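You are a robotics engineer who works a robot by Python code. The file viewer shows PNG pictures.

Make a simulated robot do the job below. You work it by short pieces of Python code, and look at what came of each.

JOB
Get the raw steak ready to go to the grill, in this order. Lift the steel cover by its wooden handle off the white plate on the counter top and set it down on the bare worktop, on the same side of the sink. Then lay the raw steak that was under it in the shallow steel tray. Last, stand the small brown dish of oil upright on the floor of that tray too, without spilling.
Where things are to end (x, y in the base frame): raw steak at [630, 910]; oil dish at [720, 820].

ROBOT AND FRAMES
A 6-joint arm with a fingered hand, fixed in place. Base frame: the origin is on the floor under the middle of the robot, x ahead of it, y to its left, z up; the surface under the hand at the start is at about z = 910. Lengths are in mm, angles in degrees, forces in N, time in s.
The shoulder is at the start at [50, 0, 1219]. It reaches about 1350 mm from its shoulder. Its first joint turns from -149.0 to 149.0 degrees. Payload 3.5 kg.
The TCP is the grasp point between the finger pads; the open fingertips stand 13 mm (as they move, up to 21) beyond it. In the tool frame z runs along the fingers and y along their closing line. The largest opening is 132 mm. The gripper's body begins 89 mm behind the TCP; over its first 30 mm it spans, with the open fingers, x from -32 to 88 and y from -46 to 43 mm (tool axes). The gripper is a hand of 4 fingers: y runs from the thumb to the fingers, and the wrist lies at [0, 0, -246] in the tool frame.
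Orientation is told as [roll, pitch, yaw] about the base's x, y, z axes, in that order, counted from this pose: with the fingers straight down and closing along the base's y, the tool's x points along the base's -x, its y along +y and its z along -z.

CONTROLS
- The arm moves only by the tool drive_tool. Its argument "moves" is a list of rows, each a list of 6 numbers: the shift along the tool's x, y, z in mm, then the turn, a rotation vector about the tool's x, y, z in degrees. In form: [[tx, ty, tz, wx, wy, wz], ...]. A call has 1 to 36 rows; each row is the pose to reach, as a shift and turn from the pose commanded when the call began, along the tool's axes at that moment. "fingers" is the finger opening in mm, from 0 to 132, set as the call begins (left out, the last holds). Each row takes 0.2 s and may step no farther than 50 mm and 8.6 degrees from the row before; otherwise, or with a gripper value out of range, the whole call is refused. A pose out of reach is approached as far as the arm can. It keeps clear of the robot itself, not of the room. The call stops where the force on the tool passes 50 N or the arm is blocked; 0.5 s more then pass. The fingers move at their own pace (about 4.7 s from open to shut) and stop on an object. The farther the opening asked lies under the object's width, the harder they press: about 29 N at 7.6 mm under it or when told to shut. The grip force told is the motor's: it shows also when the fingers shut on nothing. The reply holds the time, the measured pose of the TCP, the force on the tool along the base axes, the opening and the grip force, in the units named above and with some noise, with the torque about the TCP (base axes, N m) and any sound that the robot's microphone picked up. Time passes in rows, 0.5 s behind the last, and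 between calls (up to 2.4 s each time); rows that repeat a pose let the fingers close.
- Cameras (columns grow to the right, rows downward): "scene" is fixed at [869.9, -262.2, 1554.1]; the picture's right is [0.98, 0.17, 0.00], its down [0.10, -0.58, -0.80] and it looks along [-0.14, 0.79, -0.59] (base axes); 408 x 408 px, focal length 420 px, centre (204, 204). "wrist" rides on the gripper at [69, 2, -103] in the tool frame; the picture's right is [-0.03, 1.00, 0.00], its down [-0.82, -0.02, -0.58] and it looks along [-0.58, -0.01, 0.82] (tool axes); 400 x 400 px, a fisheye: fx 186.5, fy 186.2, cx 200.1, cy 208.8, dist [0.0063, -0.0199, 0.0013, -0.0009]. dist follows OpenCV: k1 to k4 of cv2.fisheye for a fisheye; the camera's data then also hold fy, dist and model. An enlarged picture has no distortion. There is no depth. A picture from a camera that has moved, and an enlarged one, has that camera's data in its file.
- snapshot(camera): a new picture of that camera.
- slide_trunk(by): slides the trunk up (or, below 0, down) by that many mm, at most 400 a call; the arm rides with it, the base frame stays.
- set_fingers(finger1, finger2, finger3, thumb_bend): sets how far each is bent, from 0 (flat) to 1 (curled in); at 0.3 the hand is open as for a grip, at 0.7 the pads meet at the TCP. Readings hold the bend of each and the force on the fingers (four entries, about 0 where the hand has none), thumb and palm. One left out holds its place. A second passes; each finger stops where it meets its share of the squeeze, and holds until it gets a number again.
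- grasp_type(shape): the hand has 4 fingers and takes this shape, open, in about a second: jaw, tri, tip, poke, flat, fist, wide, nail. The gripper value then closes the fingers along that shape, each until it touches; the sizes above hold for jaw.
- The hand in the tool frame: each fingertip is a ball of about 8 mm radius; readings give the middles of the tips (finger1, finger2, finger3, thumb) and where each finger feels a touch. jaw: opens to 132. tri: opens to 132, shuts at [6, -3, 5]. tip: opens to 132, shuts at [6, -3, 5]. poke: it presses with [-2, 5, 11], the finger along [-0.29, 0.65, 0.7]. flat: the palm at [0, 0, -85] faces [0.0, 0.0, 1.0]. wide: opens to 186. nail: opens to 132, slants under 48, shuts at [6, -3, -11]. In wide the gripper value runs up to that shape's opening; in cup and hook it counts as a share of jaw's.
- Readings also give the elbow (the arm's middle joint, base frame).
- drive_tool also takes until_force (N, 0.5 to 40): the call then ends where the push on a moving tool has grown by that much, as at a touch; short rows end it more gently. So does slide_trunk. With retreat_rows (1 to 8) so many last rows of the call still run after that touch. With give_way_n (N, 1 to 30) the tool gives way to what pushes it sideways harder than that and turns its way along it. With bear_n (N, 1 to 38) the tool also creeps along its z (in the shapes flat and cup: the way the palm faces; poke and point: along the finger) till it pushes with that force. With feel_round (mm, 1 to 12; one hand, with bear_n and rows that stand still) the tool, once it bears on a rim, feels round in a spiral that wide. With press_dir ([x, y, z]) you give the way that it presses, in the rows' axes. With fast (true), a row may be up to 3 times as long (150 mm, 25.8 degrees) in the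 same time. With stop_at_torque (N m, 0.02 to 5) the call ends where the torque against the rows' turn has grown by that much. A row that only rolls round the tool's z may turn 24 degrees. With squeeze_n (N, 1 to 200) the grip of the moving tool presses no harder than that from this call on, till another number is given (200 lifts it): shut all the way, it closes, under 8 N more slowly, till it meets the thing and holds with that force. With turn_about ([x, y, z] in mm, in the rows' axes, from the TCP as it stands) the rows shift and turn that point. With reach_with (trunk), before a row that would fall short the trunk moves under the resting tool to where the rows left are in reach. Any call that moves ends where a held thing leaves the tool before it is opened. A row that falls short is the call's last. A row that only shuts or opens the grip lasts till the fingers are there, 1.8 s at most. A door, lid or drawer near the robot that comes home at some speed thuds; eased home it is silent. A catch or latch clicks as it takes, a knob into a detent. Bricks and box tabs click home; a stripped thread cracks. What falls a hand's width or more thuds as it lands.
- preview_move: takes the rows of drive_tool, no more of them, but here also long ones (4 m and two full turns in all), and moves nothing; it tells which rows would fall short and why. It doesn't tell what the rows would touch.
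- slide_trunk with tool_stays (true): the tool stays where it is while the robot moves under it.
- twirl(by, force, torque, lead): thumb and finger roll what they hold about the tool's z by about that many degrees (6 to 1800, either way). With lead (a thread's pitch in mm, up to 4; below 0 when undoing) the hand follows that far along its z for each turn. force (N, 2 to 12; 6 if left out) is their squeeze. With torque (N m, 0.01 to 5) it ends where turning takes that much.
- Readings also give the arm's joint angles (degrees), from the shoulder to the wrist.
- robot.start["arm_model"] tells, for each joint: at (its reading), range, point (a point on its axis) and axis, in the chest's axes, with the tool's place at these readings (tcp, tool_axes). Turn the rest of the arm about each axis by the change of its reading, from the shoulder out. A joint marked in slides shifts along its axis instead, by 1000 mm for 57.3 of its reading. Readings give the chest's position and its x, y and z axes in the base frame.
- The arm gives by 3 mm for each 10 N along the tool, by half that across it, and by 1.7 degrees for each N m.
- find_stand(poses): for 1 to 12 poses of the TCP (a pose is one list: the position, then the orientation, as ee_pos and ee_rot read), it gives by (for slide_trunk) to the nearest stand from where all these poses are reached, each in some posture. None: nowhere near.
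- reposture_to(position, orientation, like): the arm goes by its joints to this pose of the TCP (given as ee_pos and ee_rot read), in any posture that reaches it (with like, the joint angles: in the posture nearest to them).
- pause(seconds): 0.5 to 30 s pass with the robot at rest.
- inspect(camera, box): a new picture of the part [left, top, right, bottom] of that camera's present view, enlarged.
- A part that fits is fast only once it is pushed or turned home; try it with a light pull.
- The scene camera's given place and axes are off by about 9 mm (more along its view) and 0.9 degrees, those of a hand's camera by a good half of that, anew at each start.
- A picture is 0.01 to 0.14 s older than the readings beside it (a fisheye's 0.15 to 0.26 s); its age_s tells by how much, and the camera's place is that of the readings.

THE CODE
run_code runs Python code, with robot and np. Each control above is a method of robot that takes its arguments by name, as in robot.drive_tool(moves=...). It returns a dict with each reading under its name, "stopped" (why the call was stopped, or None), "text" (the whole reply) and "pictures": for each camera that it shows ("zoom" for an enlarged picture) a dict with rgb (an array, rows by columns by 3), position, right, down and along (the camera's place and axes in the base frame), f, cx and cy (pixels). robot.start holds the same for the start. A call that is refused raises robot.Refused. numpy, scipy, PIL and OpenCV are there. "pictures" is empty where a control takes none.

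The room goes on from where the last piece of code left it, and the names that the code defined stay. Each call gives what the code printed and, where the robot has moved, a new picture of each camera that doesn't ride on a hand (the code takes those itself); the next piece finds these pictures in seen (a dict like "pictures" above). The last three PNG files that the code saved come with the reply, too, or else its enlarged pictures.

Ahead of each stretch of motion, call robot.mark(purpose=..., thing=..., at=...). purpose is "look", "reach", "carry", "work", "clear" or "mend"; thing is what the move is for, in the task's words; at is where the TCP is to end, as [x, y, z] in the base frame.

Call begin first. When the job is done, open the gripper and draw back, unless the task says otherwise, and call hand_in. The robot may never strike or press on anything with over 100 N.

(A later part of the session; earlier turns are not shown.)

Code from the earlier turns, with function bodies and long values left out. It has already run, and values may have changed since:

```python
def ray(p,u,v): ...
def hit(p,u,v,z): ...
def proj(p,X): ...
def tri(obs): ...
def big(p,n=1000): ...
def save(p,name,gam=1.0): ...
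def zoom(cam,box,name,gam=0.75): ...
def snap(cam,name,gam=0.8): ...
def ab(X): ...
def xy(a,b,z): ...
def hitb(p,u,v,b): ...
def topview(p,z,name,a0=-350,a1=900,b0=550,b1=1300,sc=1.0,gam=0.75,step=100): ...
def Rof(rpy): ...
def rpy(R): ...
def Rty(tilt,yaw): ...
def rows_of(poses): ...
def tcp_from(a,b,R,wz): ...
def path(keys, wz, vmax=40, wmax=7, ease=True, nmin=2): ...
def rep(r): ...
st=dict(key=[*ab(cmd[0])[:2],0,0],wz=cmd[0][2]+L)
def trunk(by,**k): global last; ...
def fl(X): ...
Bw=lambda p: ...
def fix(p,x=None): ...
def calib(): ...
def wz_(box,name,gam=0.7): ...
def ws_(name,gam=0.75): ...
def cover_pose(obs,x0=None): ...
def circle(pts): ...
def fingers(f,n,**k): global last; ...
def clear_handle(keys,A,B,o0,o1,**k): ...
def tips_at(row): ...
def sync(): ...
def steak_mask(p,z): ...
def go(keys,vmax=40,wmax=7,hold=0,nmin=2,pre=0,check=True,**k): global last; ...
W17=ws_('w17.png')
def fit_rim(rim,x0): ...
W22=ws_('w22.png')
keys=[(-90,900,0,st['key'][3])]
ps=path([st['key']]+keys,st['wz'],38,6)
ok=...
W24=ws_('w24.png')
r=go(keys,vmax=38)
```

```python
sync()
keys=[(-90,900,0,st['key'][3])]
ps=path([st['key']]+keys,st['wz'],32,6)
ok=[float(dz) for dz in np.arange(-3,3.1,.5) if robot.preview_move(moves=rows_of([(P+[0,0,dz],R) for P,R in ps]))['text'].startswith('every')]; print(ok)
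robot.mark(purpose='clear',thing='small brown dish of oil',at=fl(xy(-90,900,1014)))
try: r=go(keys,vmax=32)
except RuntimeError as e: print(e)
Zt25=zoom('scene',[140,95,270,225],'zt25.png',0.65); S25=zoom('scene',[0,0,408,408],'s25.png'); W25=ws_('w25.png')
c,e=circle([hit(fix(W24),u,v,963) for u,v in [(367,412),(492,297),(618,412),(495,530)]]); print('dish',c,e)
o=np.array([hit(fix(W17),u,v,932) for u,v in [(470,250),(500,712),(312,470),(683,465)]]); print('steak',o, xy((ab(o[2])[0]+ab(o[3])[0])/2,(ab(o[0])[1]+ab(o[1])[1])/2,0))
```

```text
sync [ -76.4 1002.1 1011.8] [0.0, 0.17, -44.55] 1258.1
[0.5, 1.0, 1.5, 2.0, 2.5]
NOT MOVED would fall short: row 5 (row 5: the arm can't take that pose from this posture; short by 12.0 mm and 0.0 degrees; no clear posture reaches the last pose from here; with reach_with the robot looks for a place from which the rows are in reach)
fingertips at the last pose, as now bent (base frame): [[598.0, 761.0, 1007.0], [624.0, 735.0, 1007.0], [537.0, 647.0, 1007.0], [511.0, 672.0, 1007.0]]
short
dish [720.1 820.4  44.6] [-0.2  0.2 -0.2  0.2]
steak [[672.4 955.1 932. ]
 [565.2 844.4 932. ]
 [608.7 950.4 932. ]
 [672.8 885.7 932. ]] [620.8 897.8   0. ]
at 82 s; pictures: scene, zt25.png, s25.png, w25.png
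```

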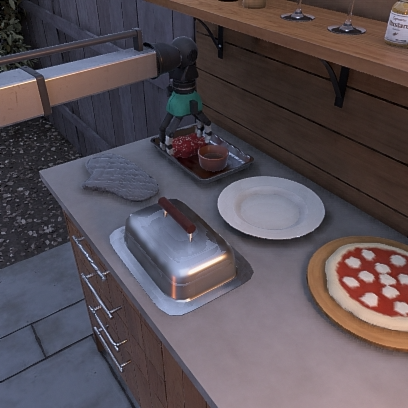

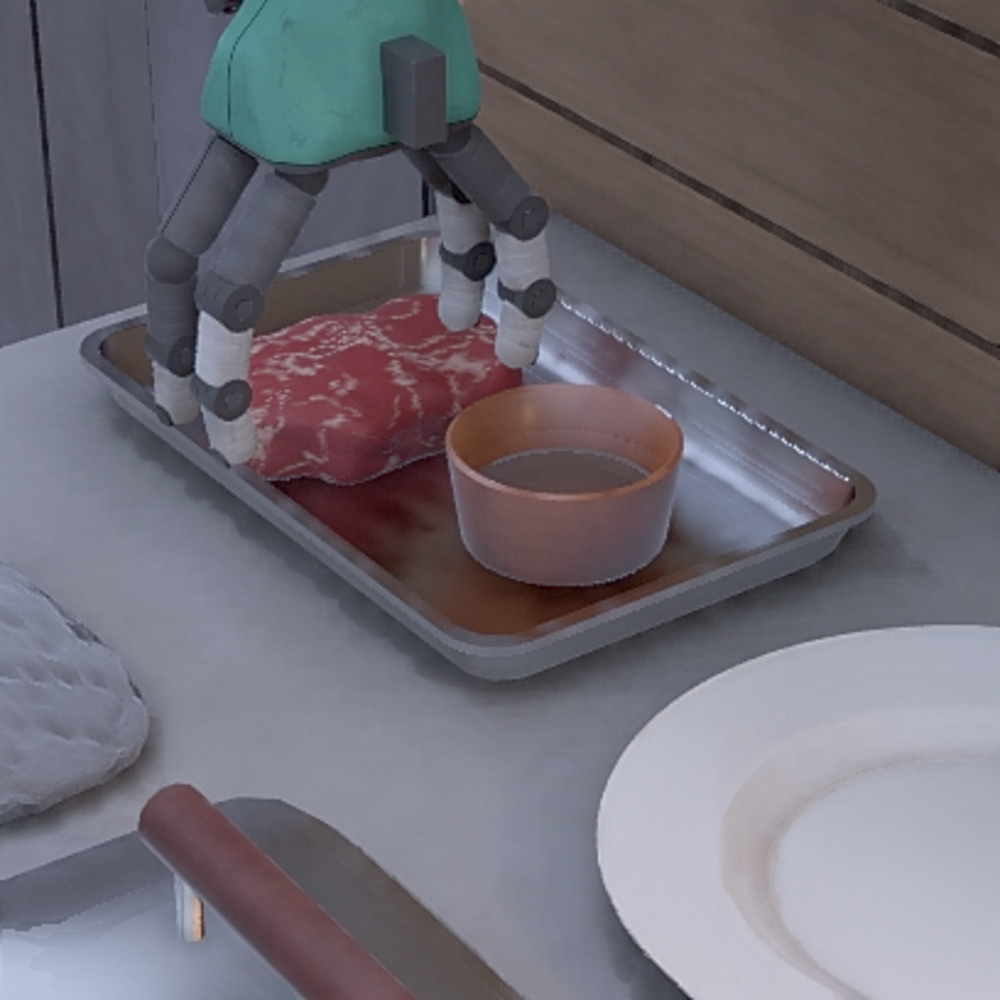

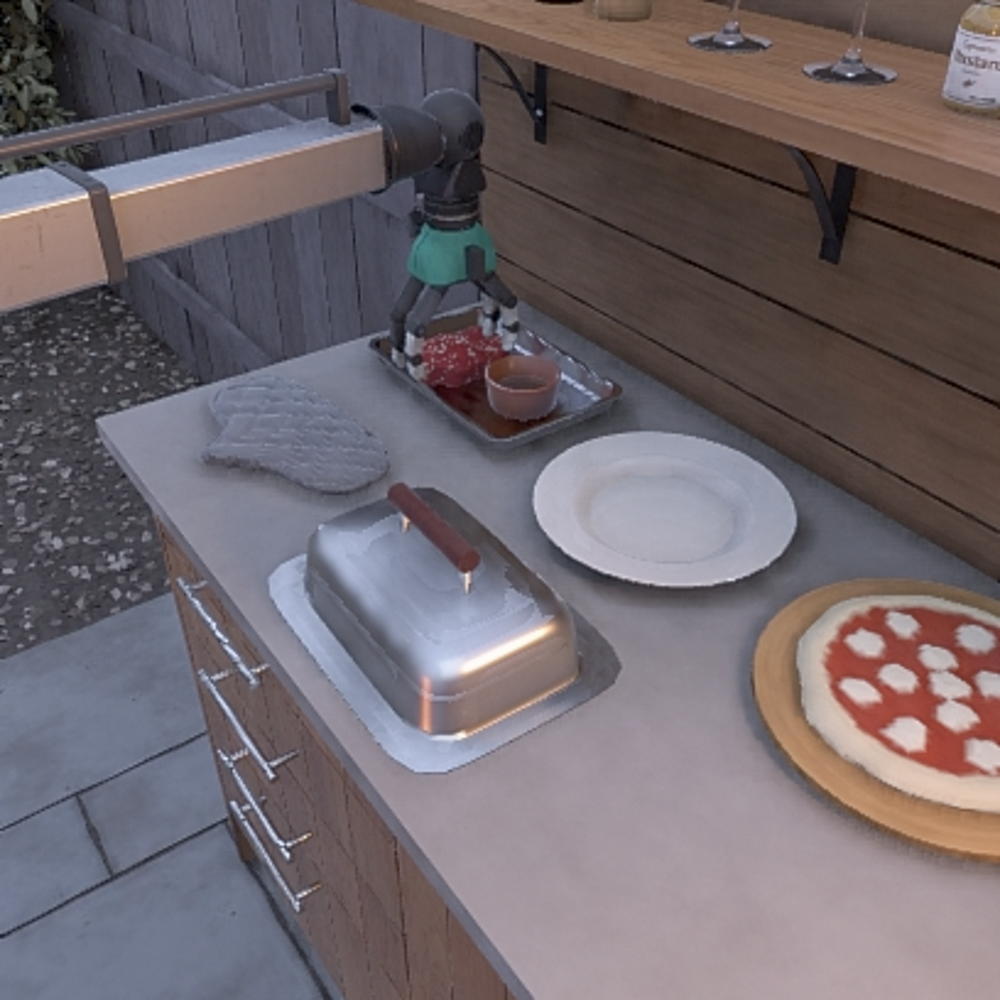

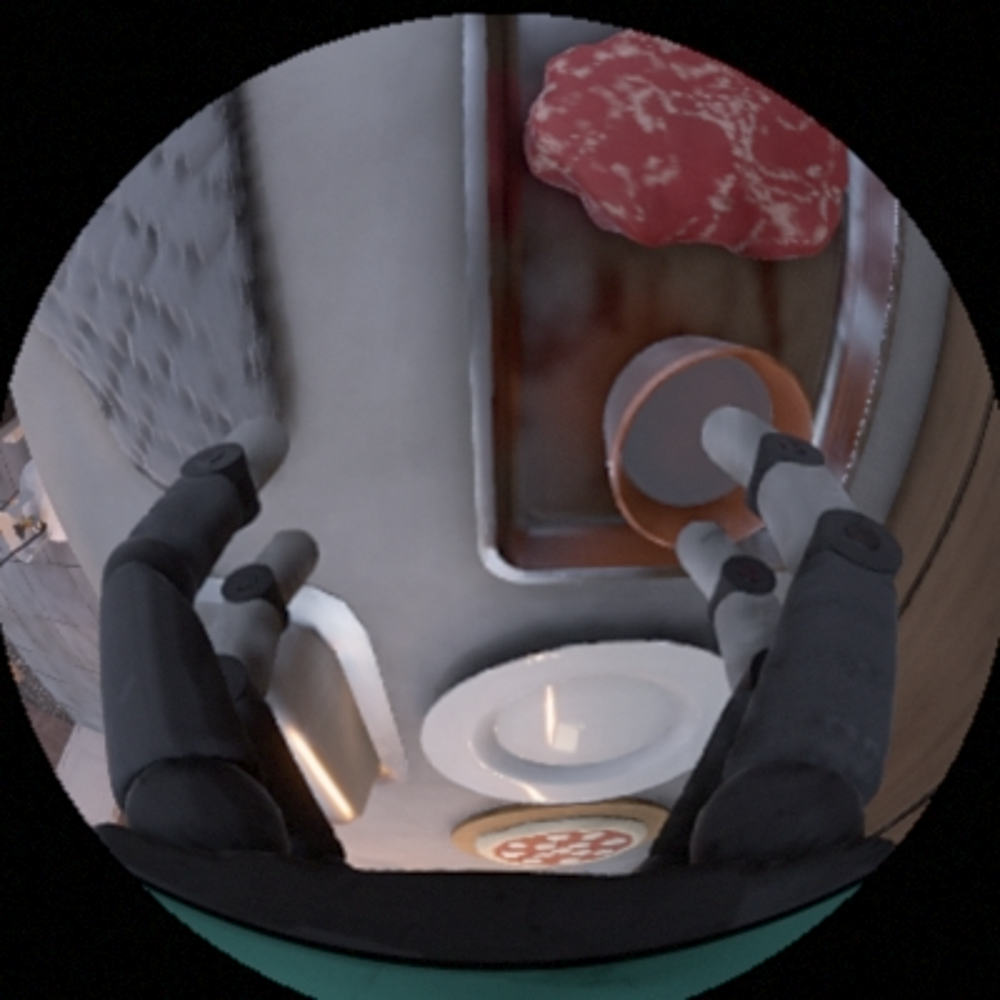

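```python
st['wz']+=1.5
robot.mark(purpose='clear',thing='small brown dish of oil',at=fl(xy(-90,900,1014)))
try: r=go(keys,vmax=32)
except RuntimeError as e: print(e)
Zt26=zoom('scene',[140,95,270,225],'zt26.png',0.65); S26=zoom('scene',[0,0,408,408],'s26.png'); W26=ws_('w26.png')
bs=[ab(hit(fix(W24),u,v,935))[1] for u,v in[(281,120),(654,85)]]; as_=[ab(hit(fix(W17),u,v,938))[0] for u,v in[(305,520),(683,465)]]
print('steak',bs,as_,xy(np.mean(as_),np.mean(bs),0))
```

```text
t 83.5 stop None ab [ -87.6  897.8 1014.6] rot [0.0, 0.0, -44.5] F [-0.8, -0.5, 0.8] T [-0.03, 0.01, -0.03] open 105.0 ff 0.0 [0.0, 0.1, 0.0, 0.0, 0.1, 0.1] chest 1261.3 j [-53.6, 0.0, 10.9, 11.6, 0.0, -90.0, 8.1]
steak [np.float64(1012.8562269084048), np.float64(1151.6258573214502)] [np.float64(-236.5574642065574), np.float64(-145.49356007336522)] [623.9 904.7   0. ]
at 84 s; pictures: scene, zt26.png, s26.png, w26.png
```

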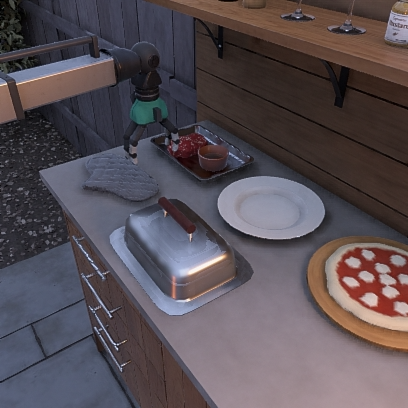

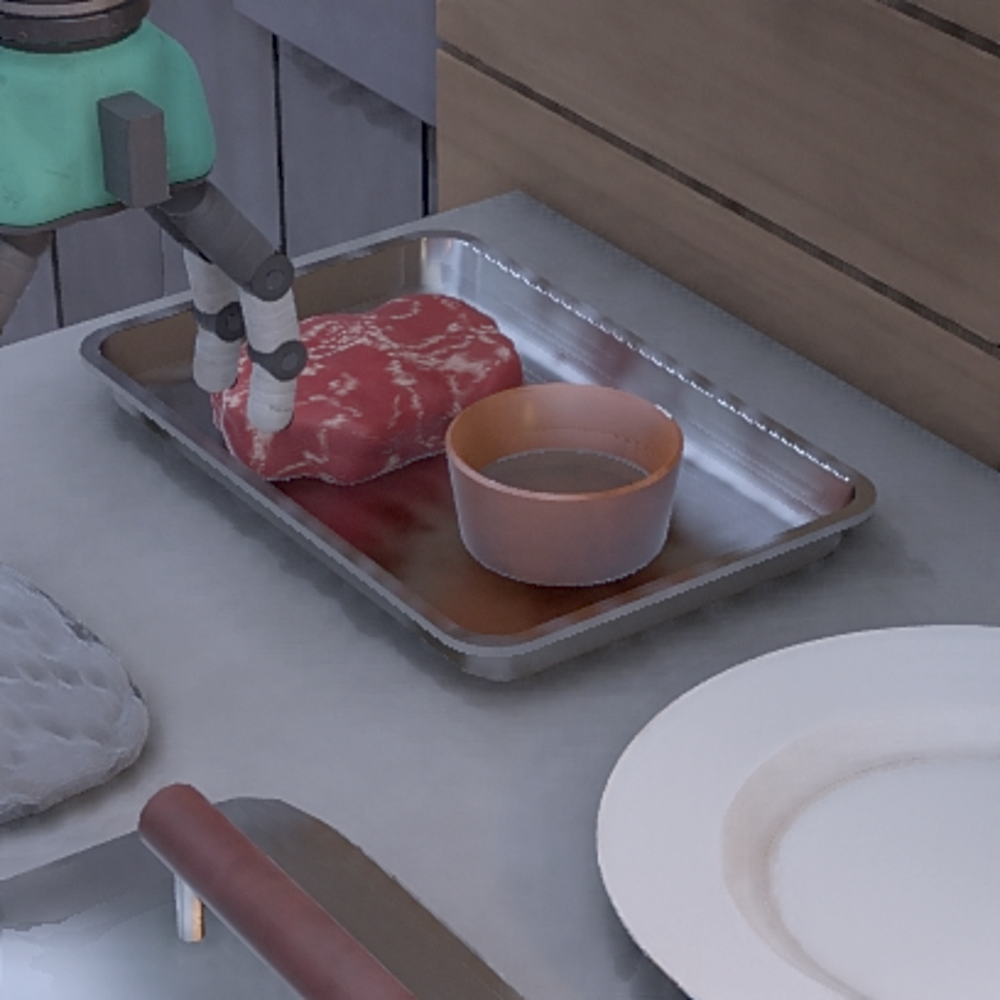

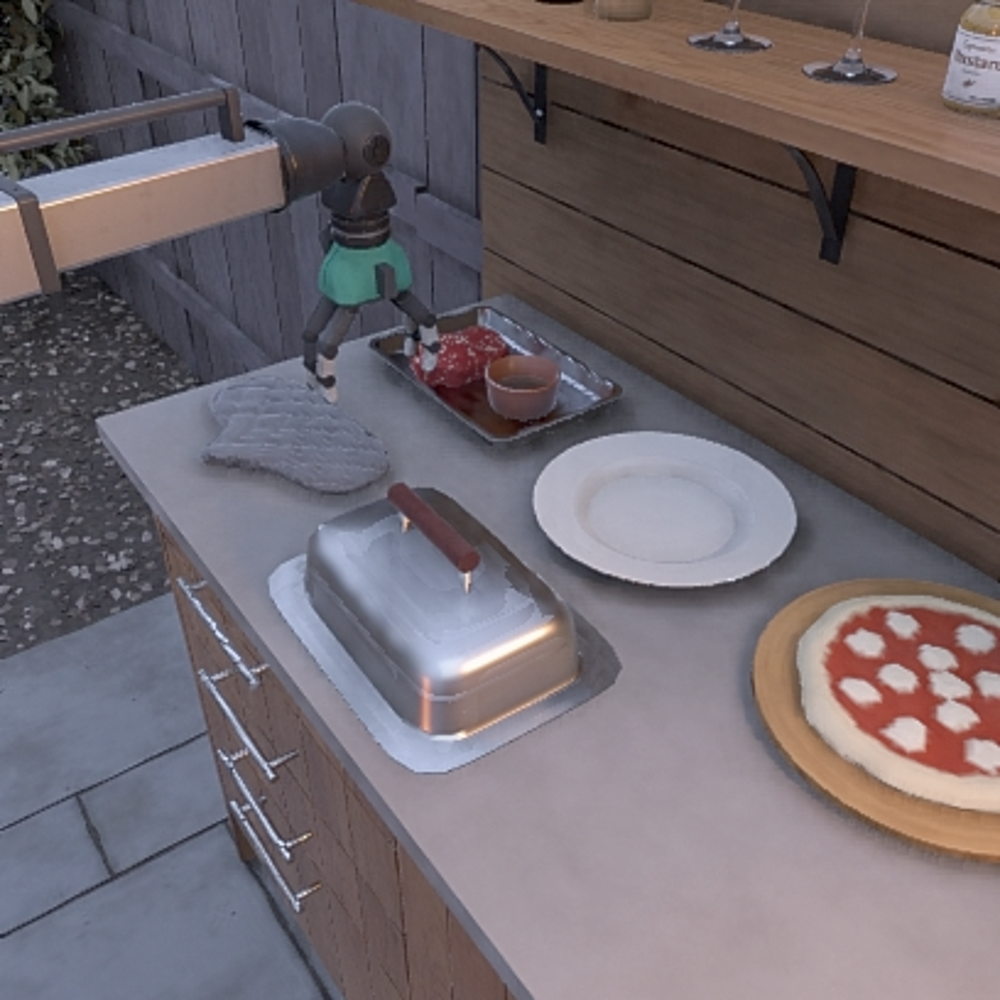

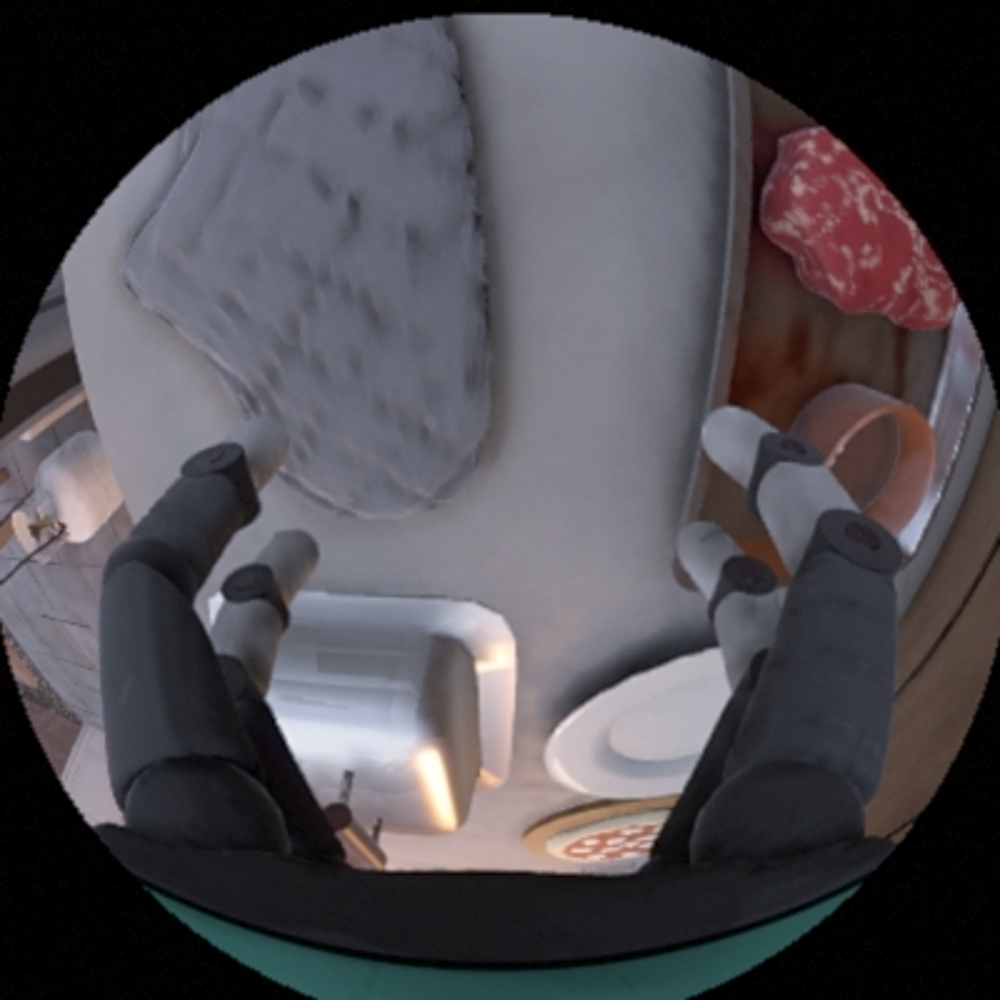

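Request:
hand_in()

```text
Handed in.
```

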